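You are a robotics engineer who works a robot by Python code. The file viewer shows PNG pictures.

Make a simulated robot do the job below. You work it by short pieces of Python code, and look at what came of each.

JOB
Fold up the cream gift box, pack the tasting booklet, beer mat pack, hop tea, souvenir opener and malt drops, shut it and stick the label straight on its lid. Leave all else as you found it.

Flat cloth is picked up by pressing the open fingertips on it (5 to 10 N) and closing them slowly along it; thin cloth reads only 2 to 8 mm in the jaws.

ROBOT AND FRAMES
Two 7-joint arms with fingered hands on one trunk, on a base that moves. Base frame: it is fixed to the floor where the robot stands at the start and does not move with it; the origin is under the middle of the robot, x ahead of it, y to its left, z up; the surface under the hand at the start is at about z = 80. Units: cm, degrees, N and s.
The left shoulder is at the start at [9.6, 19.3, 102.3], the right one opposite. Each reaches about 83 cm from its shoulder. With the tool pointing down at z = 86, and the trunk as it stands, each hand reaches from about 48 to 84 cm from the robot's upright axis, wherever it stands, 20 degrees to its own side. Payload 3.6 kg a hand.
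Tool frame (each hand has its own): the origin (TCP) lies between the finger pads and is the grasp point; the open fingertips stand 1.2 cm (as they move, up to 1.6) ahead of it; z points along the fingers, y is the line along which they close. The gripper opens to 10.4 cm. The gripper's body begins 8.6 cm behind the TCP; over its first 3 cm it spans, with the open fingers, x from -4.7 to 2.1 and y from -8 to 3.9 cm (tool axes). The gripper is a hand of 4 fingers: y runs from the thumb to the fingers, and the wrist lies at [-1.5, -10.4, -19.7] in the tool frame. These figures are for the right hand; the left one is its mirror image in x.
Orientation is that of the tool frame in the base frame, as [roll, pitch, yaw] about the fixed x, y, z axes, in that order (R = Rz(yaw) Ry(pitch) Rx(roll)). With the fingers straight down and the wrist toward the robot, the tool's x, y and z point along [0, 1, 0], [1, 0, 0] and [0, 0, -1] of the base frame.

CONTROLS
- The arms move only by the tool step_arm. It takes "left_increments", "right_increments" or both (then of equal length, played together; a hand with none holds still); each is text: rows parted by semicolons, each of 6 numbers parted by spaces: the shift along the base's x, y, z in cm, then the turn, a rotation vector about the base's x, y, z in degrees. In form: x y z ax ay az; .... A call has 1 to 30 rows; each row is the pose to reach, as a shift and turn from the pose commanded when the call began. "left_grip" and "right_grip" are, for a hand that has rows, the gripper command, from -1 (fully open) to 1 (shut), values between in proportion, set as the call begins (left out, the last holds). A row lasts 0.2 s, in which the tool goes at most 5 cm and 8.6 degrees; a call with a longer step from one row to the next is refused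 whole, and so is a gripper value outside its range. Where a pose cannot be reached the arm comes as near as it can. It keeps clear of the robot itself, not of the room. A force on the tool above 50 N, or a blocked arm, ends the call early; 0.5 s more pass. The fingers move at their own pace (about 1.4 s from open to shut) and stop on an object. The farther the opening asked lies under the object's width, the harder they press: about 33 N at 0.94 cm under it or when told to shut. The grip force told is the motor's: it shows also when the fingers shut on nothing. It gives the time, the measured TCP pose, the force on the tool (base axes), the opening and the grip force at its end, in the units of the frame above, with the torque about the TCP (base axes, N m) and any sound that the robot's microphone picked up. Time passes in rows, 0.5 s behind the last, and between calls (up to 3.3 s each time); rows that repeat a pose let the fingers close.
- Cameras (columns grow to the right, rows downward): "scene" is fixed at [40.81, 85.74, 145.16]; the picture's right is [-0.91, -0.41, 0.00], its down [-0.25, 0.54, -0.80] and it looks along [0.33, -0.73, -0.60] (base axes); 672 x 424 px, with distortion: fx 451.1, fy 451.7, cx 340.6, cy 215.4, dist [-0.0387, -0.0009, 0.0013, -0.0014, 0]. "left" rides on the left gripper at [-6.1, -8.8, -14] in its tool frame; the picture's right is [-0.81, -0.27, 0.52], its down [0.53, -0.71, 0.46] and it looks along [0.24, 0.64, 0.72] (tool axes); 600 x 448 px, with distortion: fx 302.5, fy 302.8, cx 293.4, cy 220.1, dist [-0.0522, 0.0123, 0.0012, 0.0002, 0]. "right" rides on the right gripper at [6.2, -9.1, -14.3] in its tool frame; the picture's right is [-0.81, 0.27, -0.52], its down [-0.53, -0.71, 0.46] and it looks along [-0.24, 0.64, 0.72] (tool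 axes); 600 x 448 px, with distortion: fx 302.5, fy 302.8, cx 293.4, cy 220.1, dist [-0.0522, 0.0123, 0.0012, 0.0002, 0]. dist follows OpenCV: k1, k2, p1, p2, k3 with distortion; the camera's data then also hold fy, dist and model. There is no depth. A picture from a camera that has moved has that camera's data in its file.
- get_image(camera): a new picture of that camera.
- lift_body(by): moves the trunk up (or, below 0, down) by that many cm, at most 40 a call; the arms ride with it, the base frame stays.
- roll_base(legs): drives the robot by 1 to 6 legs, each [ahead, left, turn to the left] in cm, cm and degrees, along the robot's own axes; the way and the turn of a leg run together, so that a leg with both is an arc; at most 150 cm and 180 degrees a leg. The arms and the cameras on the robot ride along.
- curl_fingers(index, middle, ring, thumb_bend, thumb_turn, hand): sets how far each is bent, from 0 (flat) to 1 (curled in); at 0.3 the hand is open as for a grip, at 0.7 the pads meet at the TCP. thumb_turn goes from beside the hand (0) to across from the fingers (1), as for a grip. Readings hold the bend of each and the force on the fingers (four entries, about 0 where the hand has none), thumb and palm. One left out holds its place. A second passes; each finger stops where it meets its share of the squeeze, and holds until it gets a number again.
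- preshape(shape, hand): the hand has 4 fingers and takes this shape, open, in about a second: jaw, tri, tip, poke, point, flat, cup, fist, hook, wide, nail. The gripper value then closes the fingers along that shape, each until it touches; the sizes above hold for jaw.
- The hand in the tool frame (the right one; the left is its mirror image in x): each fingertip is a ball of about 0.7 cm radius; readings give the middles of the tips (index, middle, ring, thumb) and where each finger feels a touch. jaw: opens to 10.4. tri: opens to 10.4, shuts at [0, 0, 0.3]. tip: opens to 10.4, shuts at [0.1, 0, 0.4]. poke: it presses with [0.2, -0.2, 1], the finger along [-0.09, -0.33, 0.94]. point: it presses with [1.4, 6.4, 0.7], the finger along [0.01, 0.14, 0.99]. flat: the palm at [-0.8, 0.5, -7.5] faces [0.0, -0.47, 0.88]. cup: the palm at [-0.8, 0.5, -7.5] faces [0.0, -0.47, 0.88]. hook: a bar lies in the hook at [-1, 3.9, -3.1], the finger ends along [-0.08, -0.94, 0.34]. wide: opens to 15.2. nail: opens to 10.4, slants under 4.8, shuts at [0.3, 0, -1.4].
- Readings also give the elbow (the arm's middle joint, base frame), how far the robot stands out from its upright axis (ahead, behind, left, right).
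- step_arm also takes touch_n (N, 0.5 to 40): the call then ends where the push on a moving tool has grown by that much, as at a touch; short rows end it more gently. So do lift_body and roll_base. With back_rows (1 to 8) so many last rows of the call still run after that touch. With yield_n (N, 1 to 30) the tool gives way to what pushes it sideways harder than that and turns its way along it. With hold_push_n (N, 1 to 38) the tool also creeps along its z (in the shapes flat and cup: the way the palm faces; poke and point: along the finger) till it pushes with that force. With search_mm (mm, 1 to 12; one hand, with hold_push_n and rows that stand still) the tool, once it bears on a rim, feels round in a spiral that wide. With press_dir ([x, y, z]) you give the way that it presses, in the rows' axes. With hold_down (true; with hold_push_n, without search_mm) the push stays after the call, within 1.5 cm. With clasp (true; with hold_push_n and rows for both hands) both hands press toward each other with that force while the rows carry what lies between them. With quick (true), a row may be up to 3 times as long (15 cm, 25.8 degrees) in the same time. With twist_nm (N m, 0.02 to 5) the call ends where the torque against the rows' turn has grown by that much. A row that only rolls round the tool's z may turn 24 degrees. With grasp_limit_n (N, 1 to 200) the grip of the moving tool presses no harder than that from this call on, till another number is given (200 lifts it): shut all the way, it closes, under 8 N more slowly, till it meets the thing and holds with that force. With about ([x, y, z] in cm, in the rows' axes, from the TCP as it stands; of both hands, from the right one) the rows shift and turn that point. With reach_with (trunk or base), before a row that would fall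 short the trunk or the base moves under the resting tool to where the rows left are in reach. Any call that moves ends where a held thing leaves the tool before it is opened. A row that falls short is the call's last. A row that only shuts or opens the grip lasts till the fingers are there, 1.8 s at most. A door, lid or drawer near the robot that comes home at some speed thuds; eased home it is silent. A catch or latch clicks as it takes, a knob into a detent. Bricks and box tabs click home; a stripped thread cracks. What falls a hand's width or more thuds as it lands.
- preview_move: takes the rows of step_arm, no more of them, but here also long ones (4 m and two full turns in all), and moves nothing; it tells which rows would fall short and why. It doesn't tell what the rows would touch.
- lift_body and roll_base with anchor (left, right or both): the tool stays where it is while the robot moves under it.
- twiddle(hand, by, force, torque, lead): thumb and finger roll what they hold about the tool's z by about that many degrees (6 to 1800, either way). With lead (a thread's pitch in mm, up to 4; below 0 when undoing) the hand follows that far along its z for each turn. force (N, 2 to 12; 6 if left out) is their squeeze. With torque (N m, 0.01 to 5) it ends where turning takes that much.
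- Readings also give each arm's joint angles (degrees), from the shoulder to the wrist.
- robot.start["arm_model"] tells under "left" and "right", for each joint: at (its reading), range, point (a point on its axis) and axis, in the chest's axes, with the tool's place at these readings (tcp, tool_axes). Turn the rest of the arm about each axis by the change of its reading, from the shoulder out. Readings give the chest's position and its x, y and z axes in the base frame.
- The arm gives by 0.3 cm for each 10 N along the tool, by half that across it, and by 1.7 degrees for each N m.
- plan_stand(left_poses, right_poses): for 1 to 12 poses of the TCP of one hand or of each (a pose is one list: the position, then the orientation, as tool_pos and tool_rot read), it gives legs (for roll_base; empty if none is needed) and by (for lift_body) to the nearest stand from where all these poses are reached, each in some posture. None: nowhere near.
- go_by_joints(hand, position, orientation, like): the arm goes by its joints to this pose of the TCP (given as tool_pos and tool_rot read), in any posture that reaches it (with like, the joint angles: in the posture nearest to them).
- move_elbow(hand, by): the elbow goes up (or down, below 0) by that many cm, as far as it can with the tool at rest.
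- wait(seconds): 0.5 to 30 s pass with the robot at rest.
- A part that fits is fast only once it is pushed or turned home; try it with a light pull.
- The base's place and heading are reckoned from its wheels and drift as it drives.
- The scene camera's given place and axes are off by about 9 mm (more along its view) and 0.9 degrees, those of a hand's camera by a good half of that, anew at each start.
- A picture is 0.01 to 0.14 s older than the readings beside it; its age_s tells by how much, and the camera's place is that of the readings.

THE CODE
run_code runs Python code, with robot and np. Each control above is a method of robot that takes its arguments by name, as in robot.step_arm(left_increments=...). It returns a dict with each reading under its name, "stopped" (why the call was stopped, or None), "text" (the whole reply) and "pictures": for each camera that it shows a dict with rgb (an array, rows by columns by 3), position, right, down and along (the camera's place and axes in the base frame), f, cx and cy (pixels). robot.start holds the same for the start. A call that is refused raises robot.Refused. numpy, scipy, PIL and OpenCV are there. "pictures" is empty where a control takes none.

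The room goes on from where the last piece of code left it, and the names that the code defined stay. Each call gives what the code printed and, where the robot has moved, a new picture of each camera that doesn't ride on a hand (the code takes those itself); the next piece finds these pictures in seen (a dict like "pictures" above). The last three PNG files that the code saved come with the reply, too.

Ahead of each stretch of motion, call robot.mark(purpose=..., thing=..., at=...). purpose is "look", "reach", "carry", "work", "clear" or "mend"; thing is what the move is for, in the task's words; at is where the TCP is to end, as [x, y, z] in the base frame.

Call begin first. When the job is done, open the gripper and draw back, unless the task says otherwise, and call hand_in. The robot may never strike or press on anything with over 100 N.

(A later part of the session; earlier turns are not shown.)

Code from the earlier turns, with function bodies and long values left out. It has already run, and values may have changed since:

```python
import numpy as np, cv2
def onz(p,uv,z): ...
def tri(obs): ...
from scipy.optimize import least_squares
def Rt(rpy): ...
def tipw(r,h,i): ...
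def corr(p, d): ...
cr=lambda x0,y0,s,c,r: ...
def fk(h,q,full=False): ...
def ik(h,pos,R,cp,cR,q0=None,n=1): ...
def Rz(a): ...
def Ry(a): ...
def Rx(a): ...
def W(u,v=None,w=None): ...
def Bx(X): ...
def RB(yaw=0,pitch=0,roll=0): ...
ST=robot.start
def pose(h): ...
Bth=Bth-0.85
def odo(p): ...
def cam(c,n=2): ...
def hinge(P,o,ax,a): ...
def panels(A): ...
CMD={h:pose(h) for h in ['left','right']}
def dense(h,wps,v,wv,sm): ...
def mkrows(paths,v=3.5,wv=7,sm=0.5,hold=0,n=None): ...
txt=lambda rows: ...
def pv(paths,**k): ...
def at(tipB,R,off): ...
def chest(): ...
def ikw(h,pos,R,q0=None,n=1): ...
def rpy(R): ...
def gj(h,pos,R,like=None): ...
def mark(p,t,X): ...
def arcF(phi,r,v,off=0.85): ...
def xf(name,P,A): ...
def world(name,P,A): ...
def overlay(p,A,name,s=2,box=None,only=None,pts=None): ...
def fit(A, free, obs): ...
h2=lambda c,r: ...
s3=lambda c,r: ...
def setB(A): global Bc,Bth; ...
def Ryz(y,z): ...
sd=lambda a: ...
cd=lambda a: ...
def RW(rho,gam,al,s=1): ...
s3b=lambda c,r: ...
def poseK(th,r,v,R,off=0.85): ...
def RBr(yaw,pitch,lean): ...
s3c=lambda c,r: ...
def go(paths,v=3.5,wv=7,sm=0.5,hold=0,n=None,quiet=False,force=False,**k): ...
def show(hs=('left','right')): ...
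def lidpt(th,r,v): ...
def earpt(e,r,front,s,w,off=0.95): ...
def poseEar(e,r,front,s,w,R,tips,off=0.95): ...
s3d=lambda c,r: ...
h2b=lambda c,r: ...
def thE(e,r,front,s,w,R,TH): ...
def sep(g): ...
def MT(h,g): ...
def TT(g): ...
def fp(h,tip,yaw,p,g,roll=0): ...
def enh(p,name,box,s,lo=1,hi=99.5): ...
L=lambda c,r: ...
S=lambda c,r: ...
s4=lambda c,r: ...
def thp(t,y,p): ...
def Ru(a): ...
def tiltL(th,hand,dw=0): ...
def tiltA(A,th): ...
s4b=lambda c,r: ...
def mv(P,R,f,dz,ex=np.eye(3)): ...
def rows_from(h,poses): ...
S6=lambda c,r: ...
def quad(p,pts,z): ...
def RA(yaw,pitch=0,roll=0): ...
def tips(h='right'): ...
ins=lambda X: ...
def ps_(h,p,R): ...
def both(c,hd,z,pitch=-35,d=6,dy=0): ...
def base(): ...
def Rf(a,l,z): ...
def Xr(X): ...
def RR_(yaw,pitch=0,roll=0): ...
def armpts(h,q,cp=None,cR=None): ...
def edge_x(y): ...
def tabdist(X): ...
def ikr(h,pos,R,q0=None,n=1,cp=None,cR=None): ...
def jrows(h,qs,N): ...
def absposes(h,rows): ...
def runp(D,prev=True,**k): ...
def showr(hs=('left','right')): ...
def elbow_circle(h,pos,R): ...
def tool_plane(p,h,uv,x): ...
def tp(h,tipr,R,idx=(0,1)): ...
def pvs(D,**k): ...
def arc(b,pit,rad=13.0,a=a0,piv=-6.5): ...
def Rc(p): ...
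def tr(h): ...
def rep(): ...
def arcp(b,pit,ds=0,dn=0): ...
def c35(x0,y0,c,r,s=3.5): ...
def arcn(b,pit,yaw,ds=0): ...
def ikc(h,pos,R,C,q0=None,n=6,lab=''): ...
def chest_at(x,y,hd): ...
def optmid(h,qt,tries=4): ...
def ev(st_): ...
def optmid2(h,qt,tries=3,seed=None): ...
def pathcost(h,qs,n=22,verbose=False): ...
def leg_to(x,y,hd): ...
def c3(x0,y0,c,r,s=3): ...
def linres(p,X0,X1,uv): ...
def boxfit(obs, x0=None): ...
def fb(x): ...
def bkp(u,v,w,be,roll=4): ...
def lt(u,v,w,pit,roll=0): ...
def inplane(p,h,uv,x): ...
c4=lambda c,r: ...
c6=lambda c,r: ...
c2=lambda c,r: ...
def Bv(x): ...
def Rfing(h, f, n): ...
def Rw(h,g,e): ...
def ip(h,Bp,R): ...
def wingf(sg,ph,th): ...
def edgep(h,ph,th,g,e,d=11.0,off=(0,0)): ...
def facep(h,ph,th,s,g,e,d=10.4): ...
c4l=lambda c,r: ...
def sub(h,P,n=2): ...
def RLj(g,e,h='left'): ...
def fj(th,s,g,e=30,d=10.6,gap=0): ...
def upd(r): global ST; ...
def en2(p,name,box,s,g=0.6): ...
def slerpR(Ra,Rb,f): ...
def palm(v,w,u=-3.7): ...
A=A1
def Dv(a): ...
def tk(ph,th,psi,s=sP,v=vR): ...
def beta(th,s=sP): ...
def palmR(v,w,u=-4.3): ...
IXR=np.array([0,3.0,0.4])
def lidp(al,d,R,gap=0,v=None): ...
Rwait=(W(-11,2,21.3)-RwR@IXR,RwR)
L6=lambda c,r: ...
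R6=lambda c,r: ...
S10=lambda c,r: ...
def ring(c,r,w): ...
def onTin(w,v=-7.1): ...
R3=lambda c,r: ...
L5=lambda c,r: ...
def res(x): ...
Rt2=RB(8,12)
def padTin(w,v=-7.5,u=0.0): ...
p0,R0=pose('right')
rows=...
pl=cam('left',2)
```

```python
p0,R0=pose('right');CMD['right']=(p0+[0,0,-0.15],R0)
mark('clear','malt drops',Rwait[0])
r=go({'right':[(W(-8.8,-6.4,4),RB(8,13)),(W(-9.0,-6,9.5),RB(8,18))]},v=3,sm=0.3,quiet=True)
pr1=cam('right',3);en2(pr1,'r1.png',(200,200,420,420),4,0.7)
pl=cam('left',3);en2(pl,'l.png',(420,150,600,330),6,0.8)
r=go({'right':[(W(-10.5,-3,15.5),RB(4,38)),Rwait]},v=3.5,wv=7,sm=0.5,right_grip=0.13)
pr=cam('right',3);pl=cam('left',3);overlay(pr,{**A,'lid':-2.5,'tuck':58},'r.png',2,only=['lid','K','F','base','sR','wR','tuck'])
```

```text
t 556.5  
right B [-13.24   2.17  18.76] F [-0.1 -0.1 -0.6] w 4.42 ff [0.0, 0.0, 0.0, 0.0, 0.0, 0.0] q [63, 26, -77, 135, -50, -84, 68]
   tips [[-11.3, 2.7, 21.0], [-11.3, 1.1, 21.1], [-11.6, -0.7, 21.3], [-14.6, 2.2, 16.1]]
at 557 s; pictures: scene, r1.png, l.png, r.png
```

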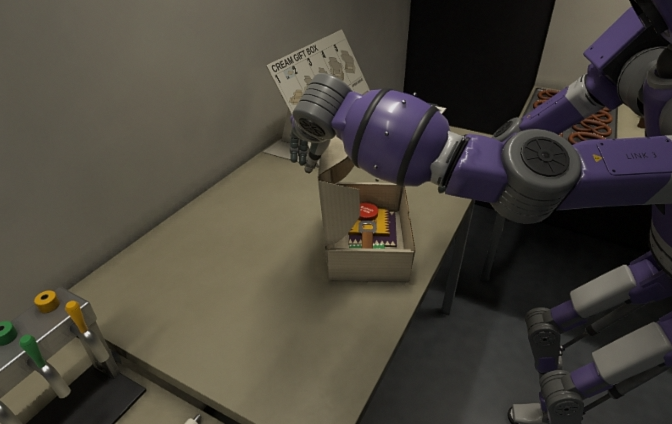

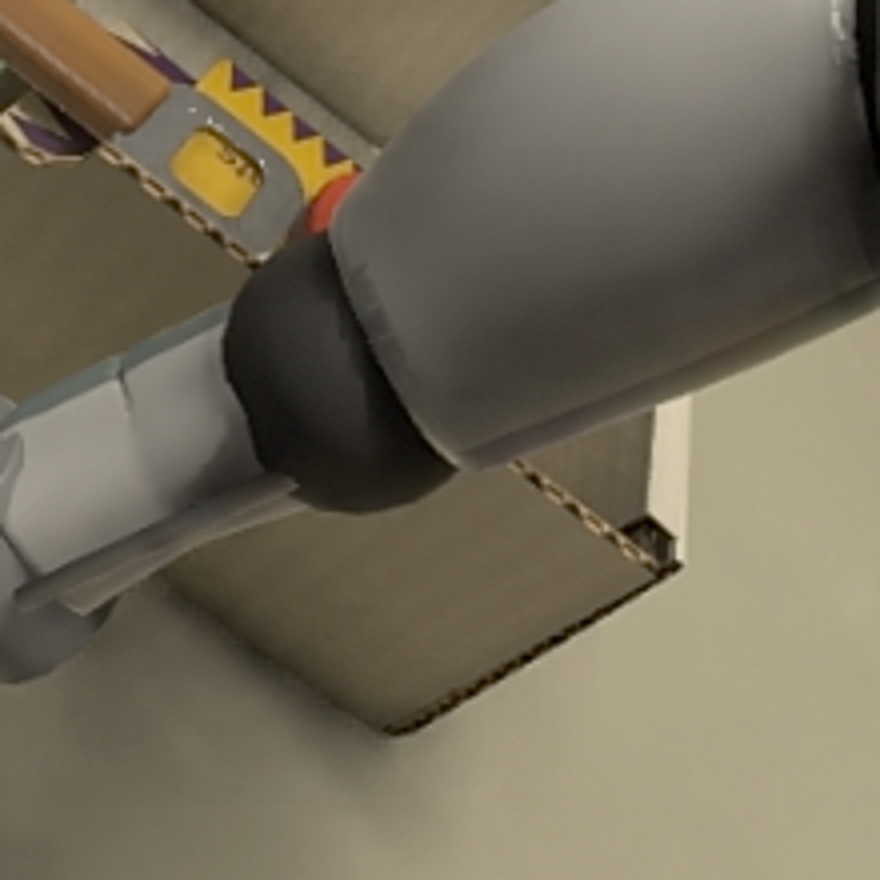

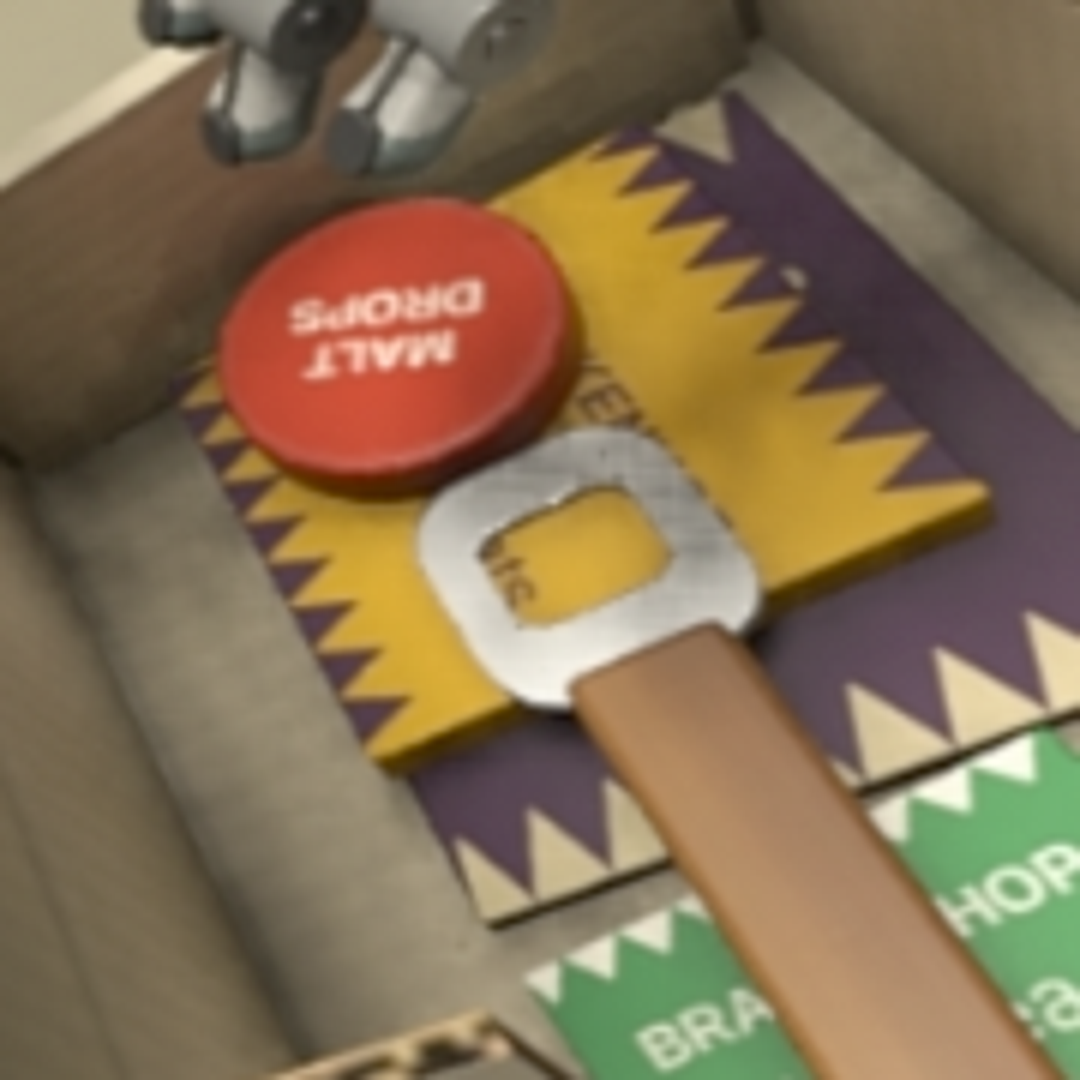

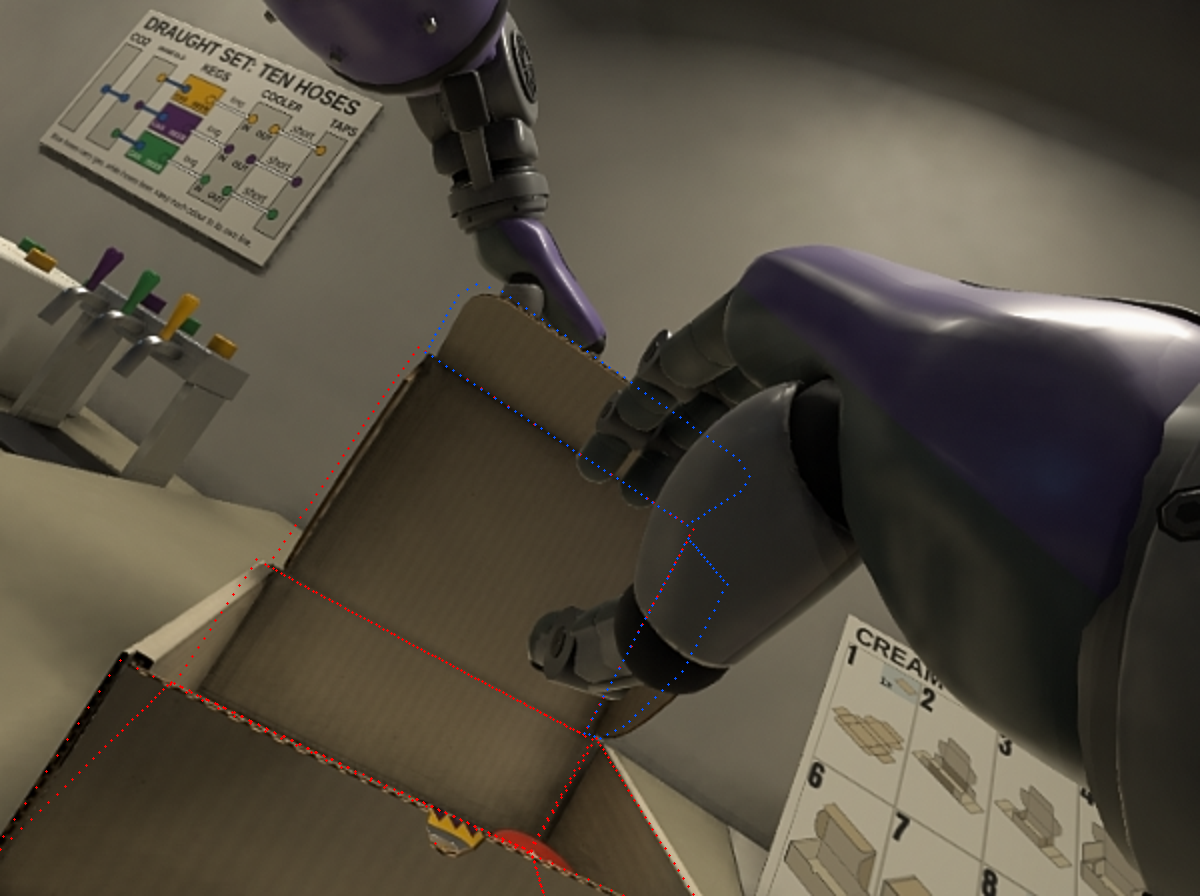

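```python
overlay(pl,None,'l.png',2)
```

```text
at 557 s; pictures: l.png
```

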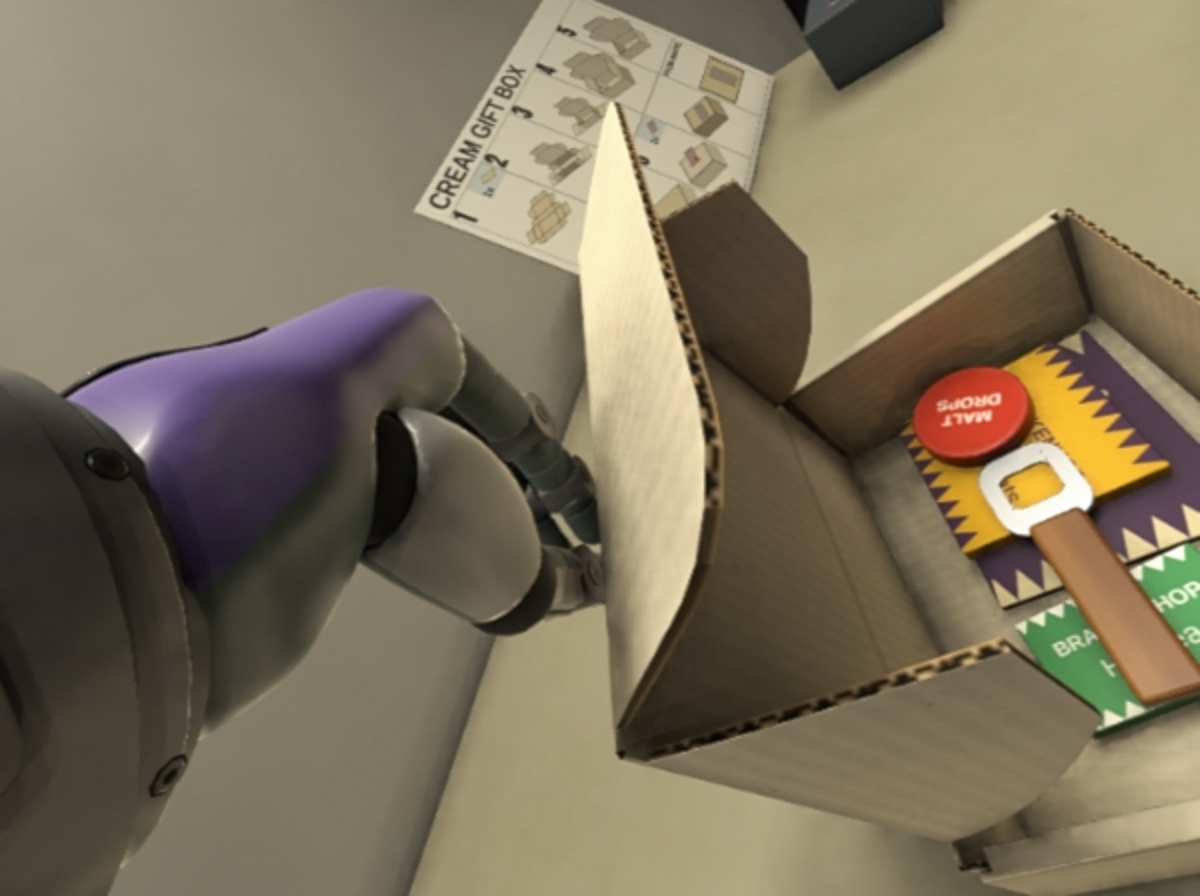

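```python
obs=[(pl,'lid',[31.25,11.0],c2(621,756)),(pl,'lid',[31.25,-10.6],c2(581,260)),(pl,'wR',[28.2,-17.95],c2(735,183)),(pl,'wR',[22.6,-17.95],c2(806,258)),(pl,'wL',[28.2,17.95],c2(1004,645)),(pl,'wL',[22.6,17.95],c2(1097,714)),(pl,'F',[-15.8,-11.8],c2(1068,211)),(pl,'K',[15.8,-11.1],c2(782,406)),
(pr,'lid',[31.25,11.0],c2(431,354)),(pr,'F',[-15.8,11.8],c2(128,657)),(pr,'K',[15.8,-11.1],c2(602,743)),(pr,'F',[[-15.8,-11],[-15.8,11]],c2(350,772)),(pr,'tuck',[[38.6,-8],[38.6,8]],c2(560,338)),(pl,'tuck',[[38.6,-8],[38.6,8]],c2(680,300))]
A=fit({**A,'lid':-2.5,'tuck':58},['x','y','yaw','lid','wL','wR','tuck','F'],obs);setB(A);show()
rimL=[L6(*x) for x in ((220,355),(260,268),(335,217),(430,197),(505,218),(556,288),(550,354),(487,434),(377,474),(265,443))]
def res(x): return [np.hypot(*(Bx(onz(pl,uv,79.8+3.4))[0][:2]-x[:2]))-x[2] for uv in rimL]
tn=least_squares(res,[0,-8,2.8]).x;print(tn.round(2),Bx(onz(pl,c2(900,335),88.1)).round(2))
for sgn in (1,-1): print(sgn,(RB(8,1,10*sgn)[:,2]@Rz(Bth)).round(2))
```

```text
{'x': 66.72, 'y': 11.27, 'yaw': 21.94, 'lid': -2.85, 'wL': 94.45, 'wR': 90.68, 'tuck': 59.62, 'F': 87.89} res [-3.8 -0.4 -0.4 -2.7  0.3 -1.1  1.9 -0.  -1.6 -0.4  1.7  0.5 -3.4  1.8
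 -1.4  1.5 -1.1 -0.1 -1.3  2.7 -3.5  1.   0.9 -2.2  0.2]
t 556.5  
left B [11.64  3.92 22.17] F [-0.9 -0.5 -0.1] w 0.35 ff [0.0, 0.0, 0.0, 0.1, 0.0, 0.1] q [114, 18, -64, 41, 105, -67, -64]
   tips [[11.2, 2.9, 21.8], [12.8, 3.2, 22.1], [14.3, 3.4, 22.9], [11.6, 4.7, 21.7]]
right B [-12.74   2.22  18.76] F [-0.1 -0.1 -0.6] w 4.42 ff [0.0, 0.0, 0.0, 0.0, 0.0, 0.0] q [63, 26, -77, 135, -50, -84, 68]
   tips [[-10.8, 2.8, 21.0], [-10.8, 1.2, 21.1], [-11.1, -0.6, 21.3], [-14.1, 2.2, 16.1]]
[ 0.18 -8.19  2.86] [[  0.66 -10.77   8.3 ]]
1 [-0.01  0.17 -0.98]
-1 [ 0.04 -0.17 -0.98]
at 557 s; pictures: none, as the robot has not moved
```

```python
Rt3=RB(8,1.5,-11)
def tinP(w,v=-7.95,u=0.15): return (W(u,v,w),Rt3)
P=[(W(-7,-1.5,16),RB(4,36,-4)),(W(-1.2,-5.6,11.5),RB(7,10,-9)),tinP(7.5,-7.1),tinP(3.35)]
print(pvs({'right':P}))
mark('mend','malt drops',P[-1][0])
r=go({'right':P},v=3,wv=6.5,sm=0.5,right_grip=-0.42);tips('right')
pr=cam('right',2);pl=cam('left',2);en2(pl,'l.png',(420,130,600,310),5,0.8);overlay(pr,None,'r.png',2)
```

```text
ok
t 559.4  
right B [ 0.08 -7.81  3.25] F [0.4 0.2 2.8] w 7.51 ff [0.0, 0.1, 0.1, 0.0, 2.6, 0.0] q [80, 24, -58, 93, 23, -79, 37]
   tips [[4.3, -6.6, 2.8], [4.6, -8.2, 3.2], [4.9, -9.9, 3.8], [-4.4, -8.6, 2.8]]
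[69.71, 4.05, 83.05] [179.2, 10.8, 120.2] w 7.51 gf 0.0 bend [0.41, 0.42, 0.42, 0.41, 0.99] 
  [[0.61, 4.36, 0.37], [-1.04, 4.39, 0.35], [-2.81, 4.45, 0.05], [-0.1, -4.58, 0.39]] 
  touch [None, None, None, [0.27, -5.22, 1.09]] 
  z [82.63, 82.96, 83.59, 82.62]
at 559 s; pictures: scene, l.png, r.png
```

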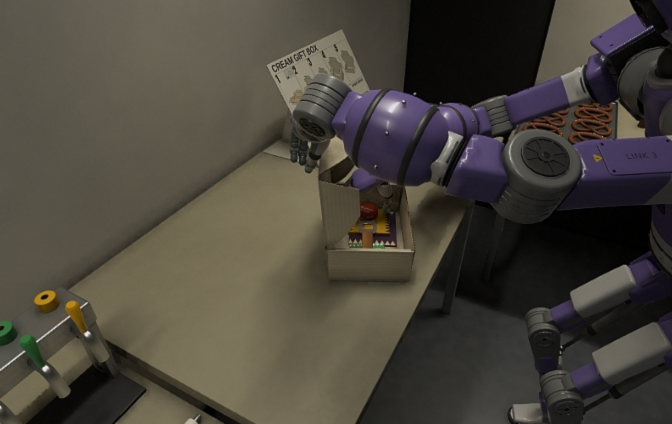

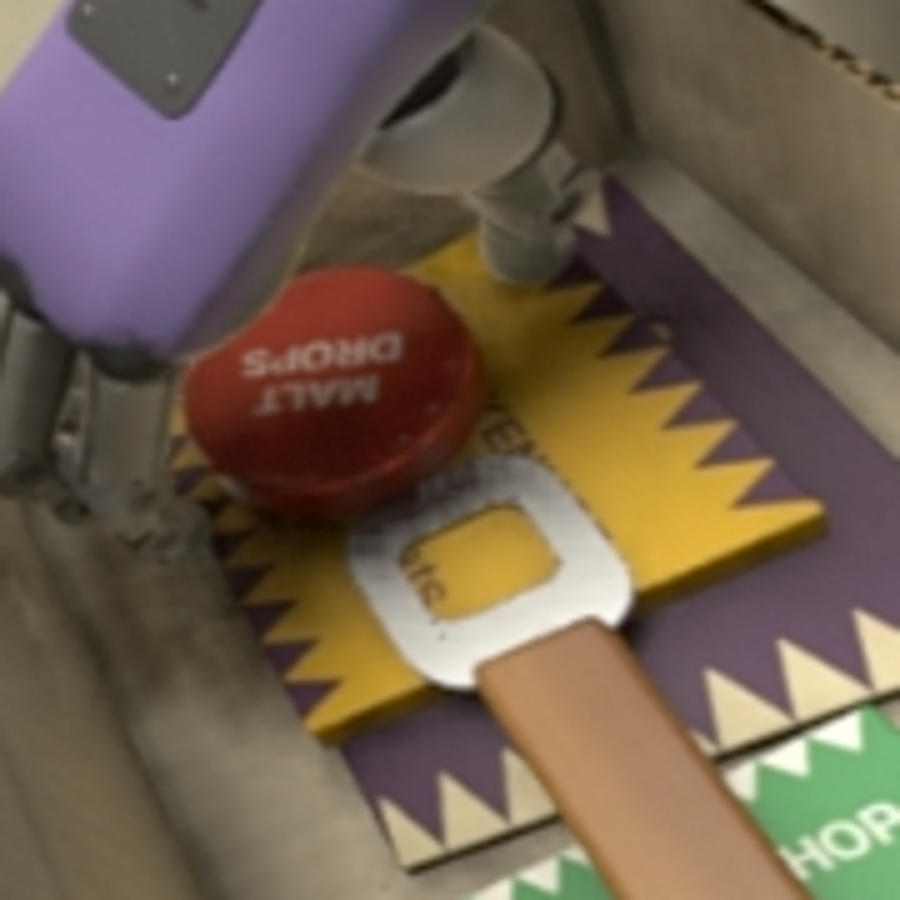

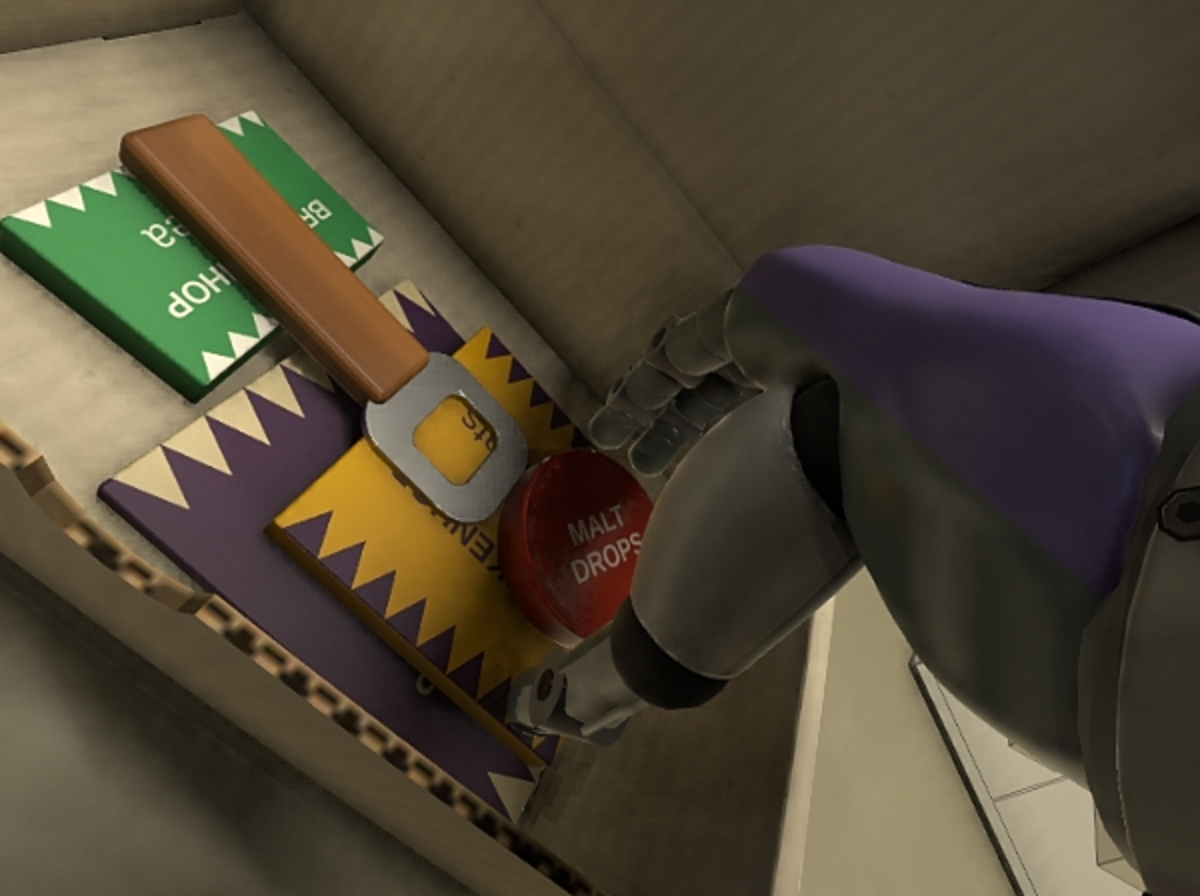

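```python
r=go({'right':[tinP(3.55,-8.3)]},n=1,quiet=True,right_grip=0.3,grasp_limit_n=10)
r=upd(robot.step_arm(right_increments='0 0 0 0 0 0',right_grip=0.3));show(['right']);tips('right')
mark('mend','malt drops',tinP(3.55,-6.8)[0])
if max(ST['right_finger forces'][:2])>1 and ST['right_finger forces'][4]>1:
    r=go({'right':[tinP(3.6,-6.8)]},n=3);tips('right')
pr=cam('right',2);pl=cam('left',2);en2(pl,'l.png',(420,130,600,310),5,0.8);overlay(pr,None,'r.png',2)
```

```text
t 560.7  
right B [ 0.09 -8.28  3.47] F [ 0.7 -0.5 -0.1] w 4.87 ff [5.8, 3.6, 0.0, 0.0, 9.1, 0.0] q [80, 24, -58, 93, 23, -79, 37]
   tips [[3.2, -7.3, 3.0], [3.3, -9.1, 3.3], [2.9, -10.7, 4.1], [-3.1, -8.9, 3.1]]
[69.9, 3.62, 83.27] [179.1, 10.9, 120.0] w 4.87 gf 9.9 bend [0.5, 0.52, 0.56, 0.51, 1.0] 
  [[0.58, 3.22, 0.39], [-1.23, 3.04, 0.48], [-2.85, 2.48, -0.01], [-0.07, -3.23, 0.34]] 
  touch [[0.67, 2.82, 0.49], [-0.91, 2.66, 0.41], None, [0.02, -2.77, 0.31]] 
  z [82.83, 83.08, 83.86, 82.9]
t 561.6  
right B [-0.04 -6.77  3.45] F [0.5 0.1 0.5] w 4.81 ff [6.2, 3.7, 0.0, 0.1, 9.3, 0.0] q [80, 22, -59, 93, 22, -80, 38]
   tips [[3.1, -5.8, 3.0], [3.2, -7.6, 3.3], [2.8, -9.1, 4.0], [-3.4, -7.3, 3.1]]
[69.21, 4.97, 83.25] [179.1, 10.9, 120.0] w 4.81 gf 10.3 bend [0.51, 0.53, 0.57, 0.52, 1.0] 
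  [[0.58, 3.22, 0.39], [-1.23, 3.04, 0.48], [-2.79, 2.44, 0.03], [0.05, -3.37, 0.3]] 
  touch [[0.57, 2.78, 0.49], [-0.87, 2.55, 0.42], None, [0.04, -3.02, 0.27]] 
  z [82.81, 83.06, 83.79, 82.89]
at 562 s; pictures: scene, l.png, r.png
```

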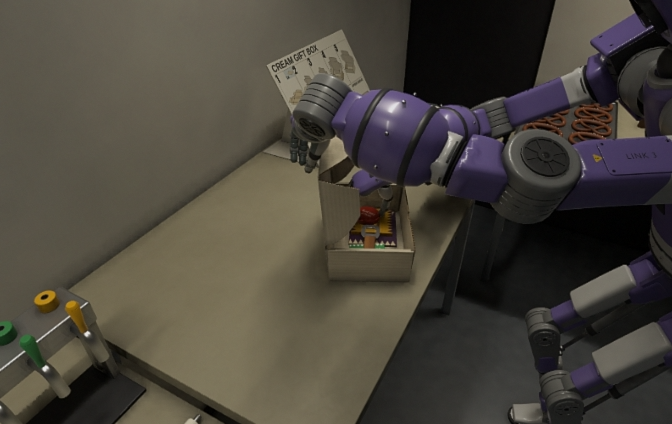

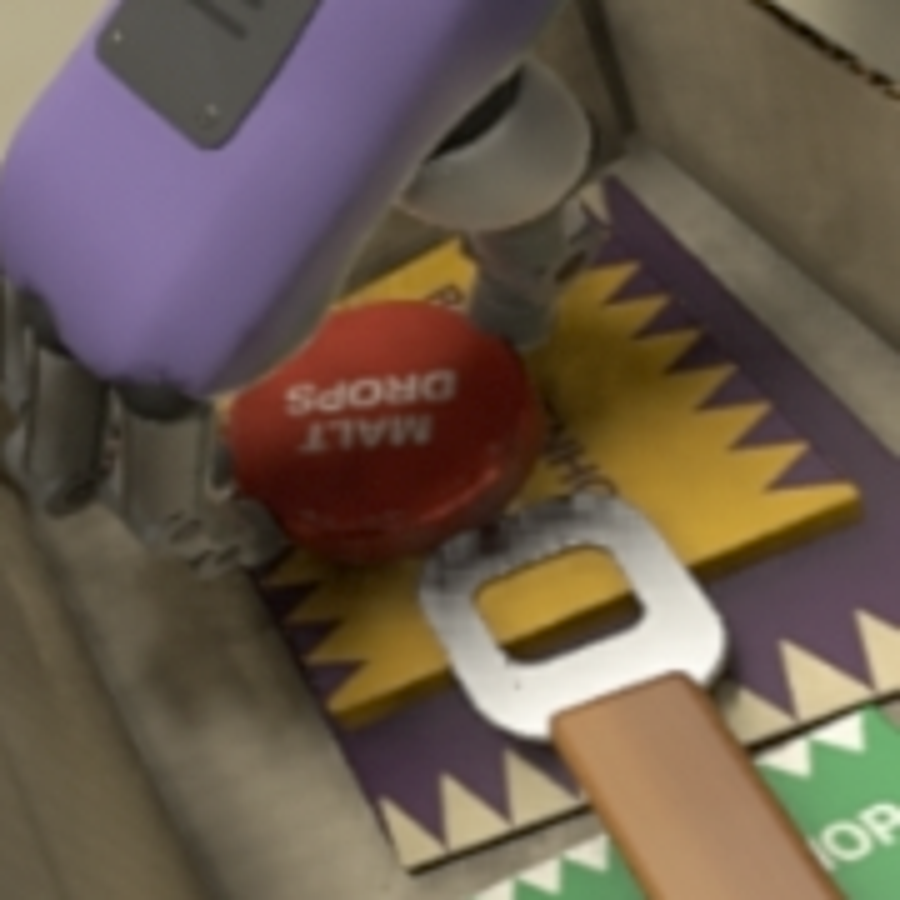

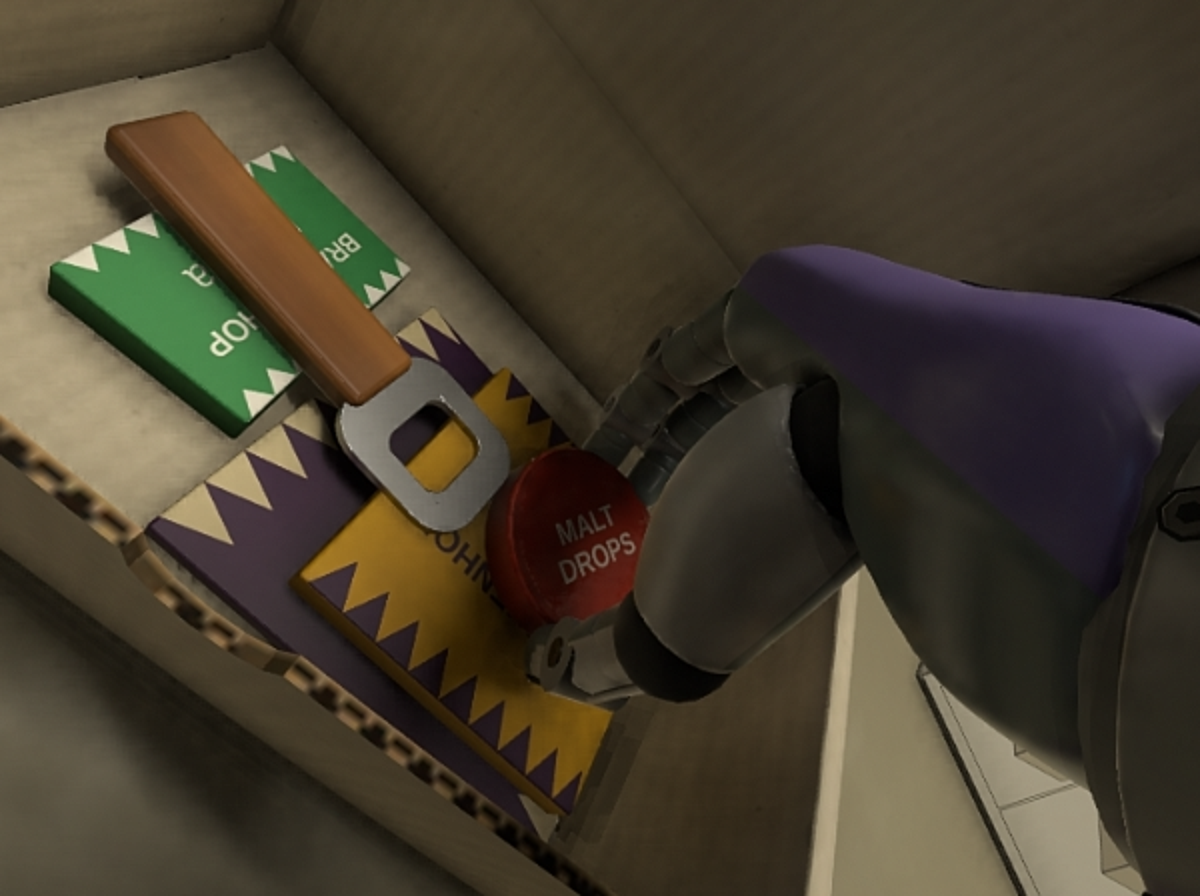

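```python
for nm,uv,w in (('opener end',(108,132),2.7),('opener end',(192,113),2.7),('L wall foot',(20,102),0.4),('L wall foot',(240,53),0.4),('mats R',(613,712),2.0),('mats RF',(573,812),2.0),('mats LF',(297,575),2.0),('R wall top',(835,640),8.3),('R wall top',(805,880),8.3),('book RF',(535,838),0.85),('book LF',(148,522),0.85),('book R',(562,820),0.85)):
    print(nm,Bx(onz(pr,c2(*uv),79.8+w))[0].round(2))
X,e=tri([(pr,c2(297,575)),(pl,c3(420,130,855,488,5))]);print(Bx(X).round(2))
en2(pr,'r.png',(240,320,440,448),6,0.55)
```

```text
opener end [-1.    8.54  2.7 ]
opener end [1.17 8.42 2.7 ]
L wall foot [-0.56 11.28  0.4 ]
L wall foot [ 6.42 11.29  0.4 ]
mats R [ -2.7  -10.55   2.  ]
mats RF [ -5.58 -10.47   2.  ]
mats LF [-5.34 -1.24  2.  ]
R wall top [ -0.69 -11.33   8.3 ]
R wall top [ -6.13 -11.24   8.3 ]
book RF [ -6.3  -10.5    0.85]
book LF [-6.08  1.71  0.85]
book R [ -5.53 -11.1    0.85]
[-5.53 -1.2   2.56]
at 562 s; pictures: r.png
```

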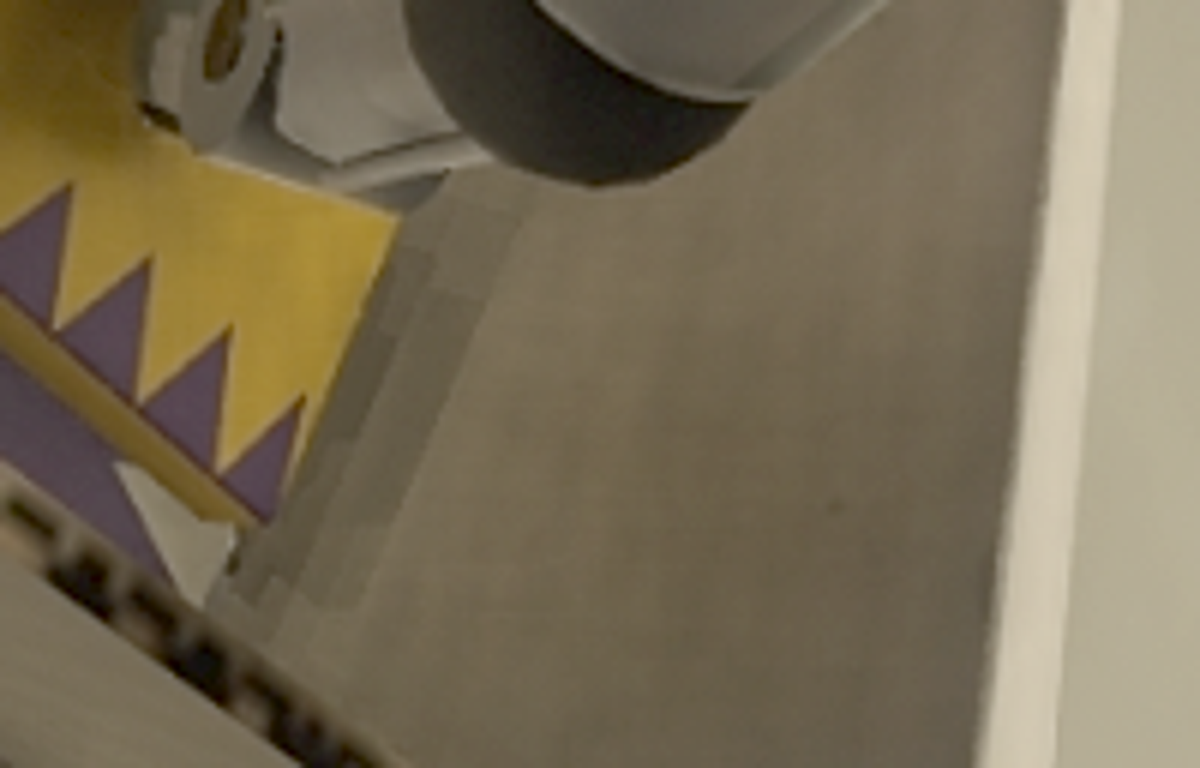

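```python
Rwait=(W(-11,1.5,21.3)-RB(0,58)@IXR,RB(0,58))
mark('clear','malt drops',Rwait[0])
r=go({'right':[(W(0,-6.8,3.7),Rt3,0.1),(W(0,-6.6,5.5),Rt3,1.0),(W(-0.6,-6,9),RB(7,4,-10),2.2)]},sm=0.2,right_grip=-0.3,grasp_limit_n=200,quiet=True)
r=go({'right':[(W(-3,-4.5,13.5),RB(5,20,-6)),(W(-8.5,-1,17.3),RB(2,42,-2)),Rwait]},v=3.5,wv=7,sm=0.5,right_grip=0.13)
pr=cam('right',3);pl=cam('left',3);overlay(pr,A,'r.png',2,only=['lid','K','F','base','sR','wR','tuck']);overlay(pl,A,'l.png',2,only=['lid','K','F','base','sR','sL','wR','wL','tuck'])
```

```text
t 566.8  
right B [-13.06   1.61  18.8 ] F [-0.3 -0.1  0. ] w 4.56 ff [0.1, 0.0, 0.0, 0.0, 0.0, 0.1] q [63, 26, -77, 136, -51, -86, 68]
   tips [[-11.1, 2.2, 21.2], [-11.1, 0.6, 21.1], [-11.4, -1.2, 21.3], [-14.4, 1.7, 16.0]]
at 567 s; pictures: scene, r.png, l.png
```

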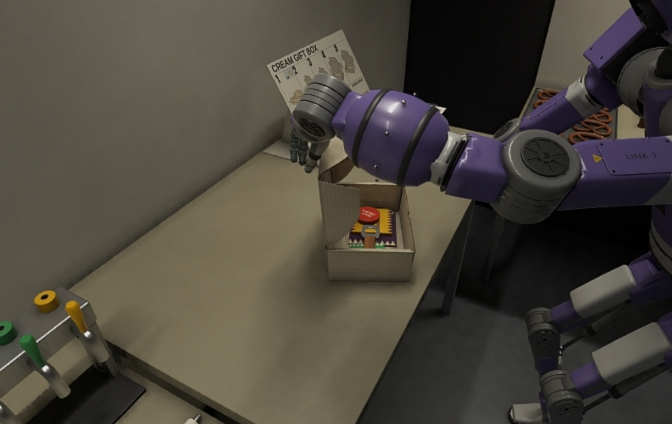

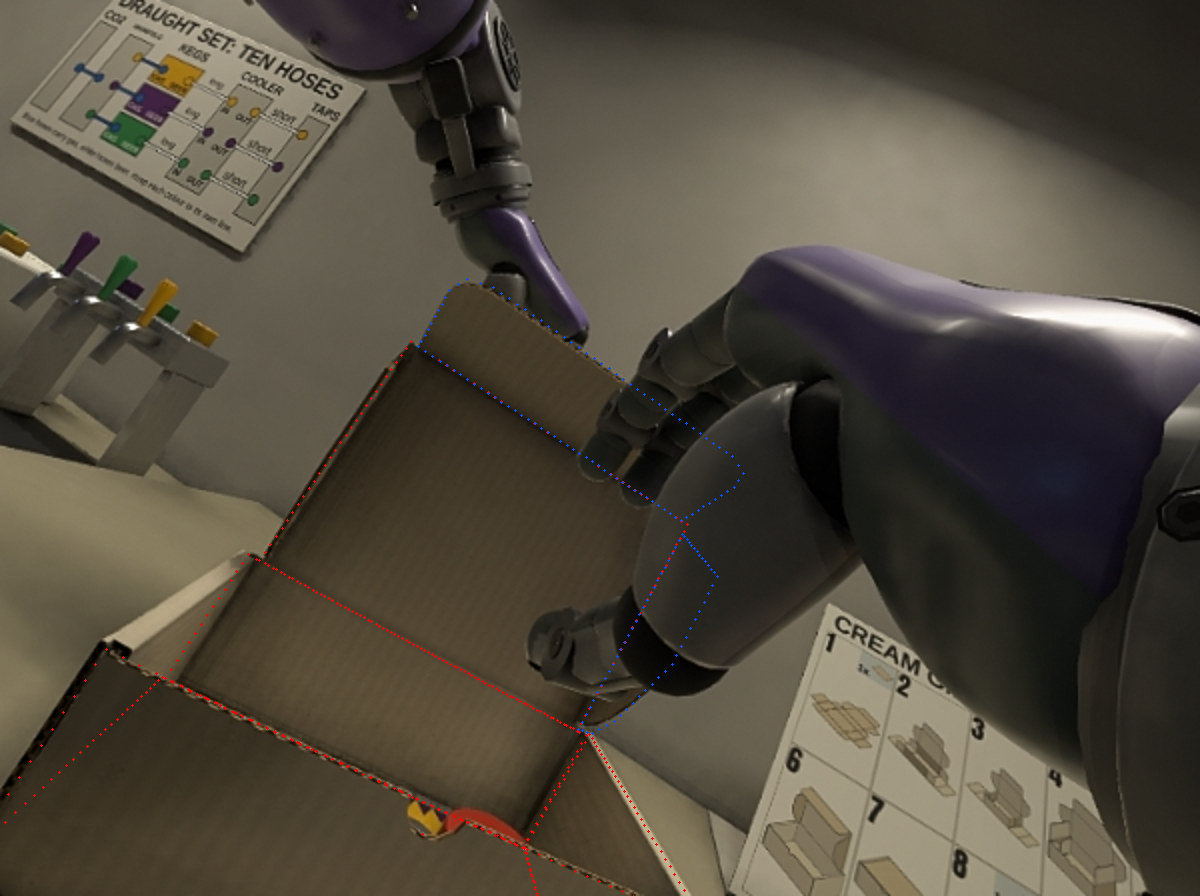

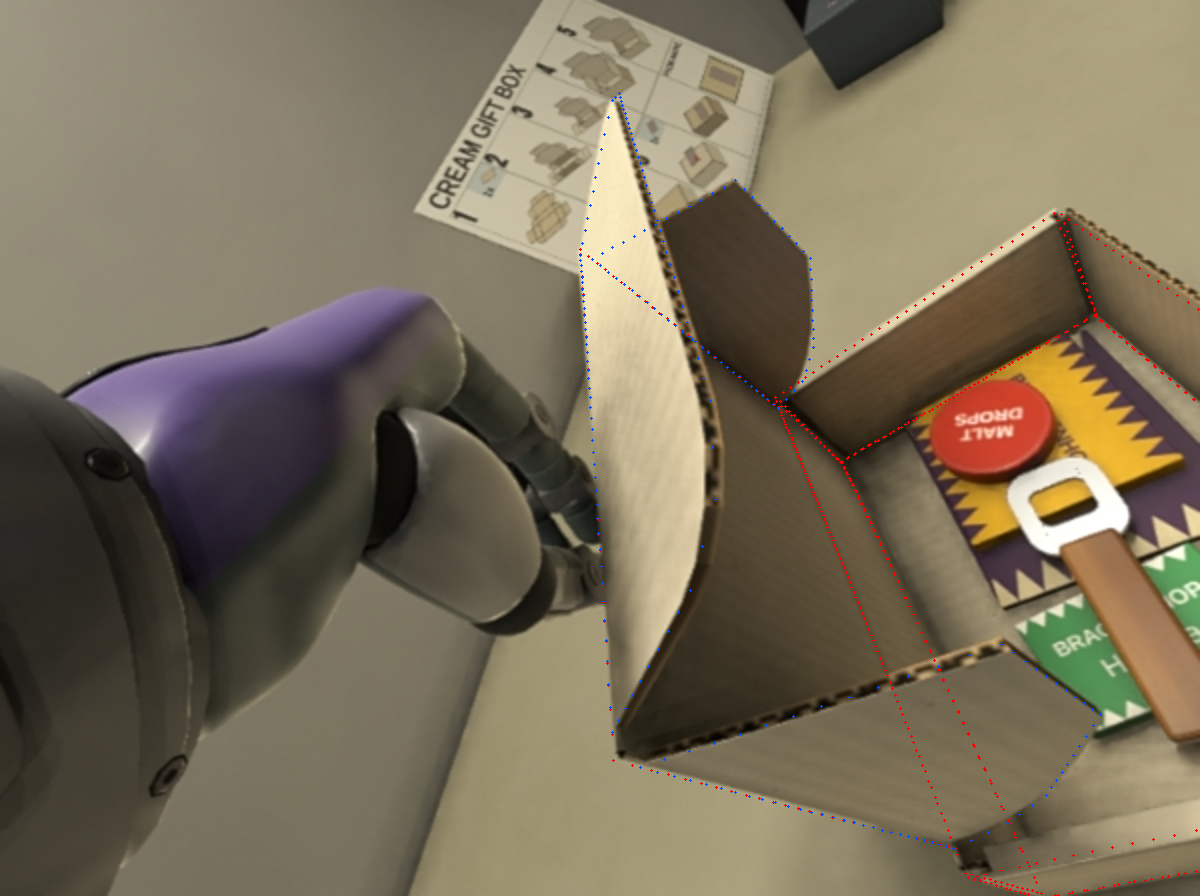

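```python
vL=1.5;IXL=np.array([-0.62,0.7,0.42])
RLa=lambda pit,rol: RB(-86,pit,rol)
P1=[lidp(92,14,RLa(11,10)),lidp(80,13.2,RLa(9,8)),lidp(71,11.6,RLa(7,6))]
P2=[lidp(60,9.3,RLa(5,4)),lidp(50,7.3,RLa(4,2)),lidp(42,6.0,RLa(3,0)),lidp(35,5.3,RLa(3,0))]
print(pvs({'left':P1+P2}))
mark('work','cream gift box',P2[-1][0])
r=go({'left':P1},v=1.6,wv=3,sm=0.4)
r=go({'left':P2},v=0.8,wv=3,sm=0.3,touch_n=12);tips('left')
pr=cam('right',3);pl=cam('left',3);B_={**A,'lid':90-35+90-A['K']};overlay(pr,B_,'r.png',2,only=['lid','K','F','base','sR','wR','wL','tuck']);overlay(pl,B_,'l.png',2,only=['lid','K','F','base','sR','sL','tuck'])
```

```text
ok
t 568.7  
left B [ 5.63  2.41 19.83] F [0.6 0.5 0.4] w 0.35 ff [0.8, 0.0, 0.0, 0.0, 0.0, 0.0] q [111, 23, -67, 60, 102, -69, -51]
   tips [[5.1, 1.4, 19.5], [6.8, 1.6, 19.6], [8.3, 1.7, 20.2], [5.6, 3.2, 19.5]]
t 572.4  
left B [ 4.87  2.43 12.26] F [0.2 0.8 0.1] w 0.42 ff [0.4, 0.1, 0.1, 0.0, 0.0, 0.0] q [107, 20, -70, 52, 103, -70, -55]
   tips [[4.3, 1.5, 12.0], [6.0, 1.6, 11.9], [7.6, 1.6, 12.3], [4.8, 3.3, 12.0]]
[70.33, 15.34, 92.06] [176.8, -0.1, 25.9] w 0.42 gf 0.0 bend [0.7, 0.69, 0.68, 0.69, 1.0] 
  [[-0.67, 0.83, 0.3], [1.04, 0.85, 0.41], [2.67, 0.98, -0.01], [0.0, -0.86, 0.25]] 
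  touch [[-1.7, 2.73, -3.35], None, None, None] 
  z [91.81, 91.7, 92.13, 91.76]
at 572 s; pictures: scene, r.png, l.png
```

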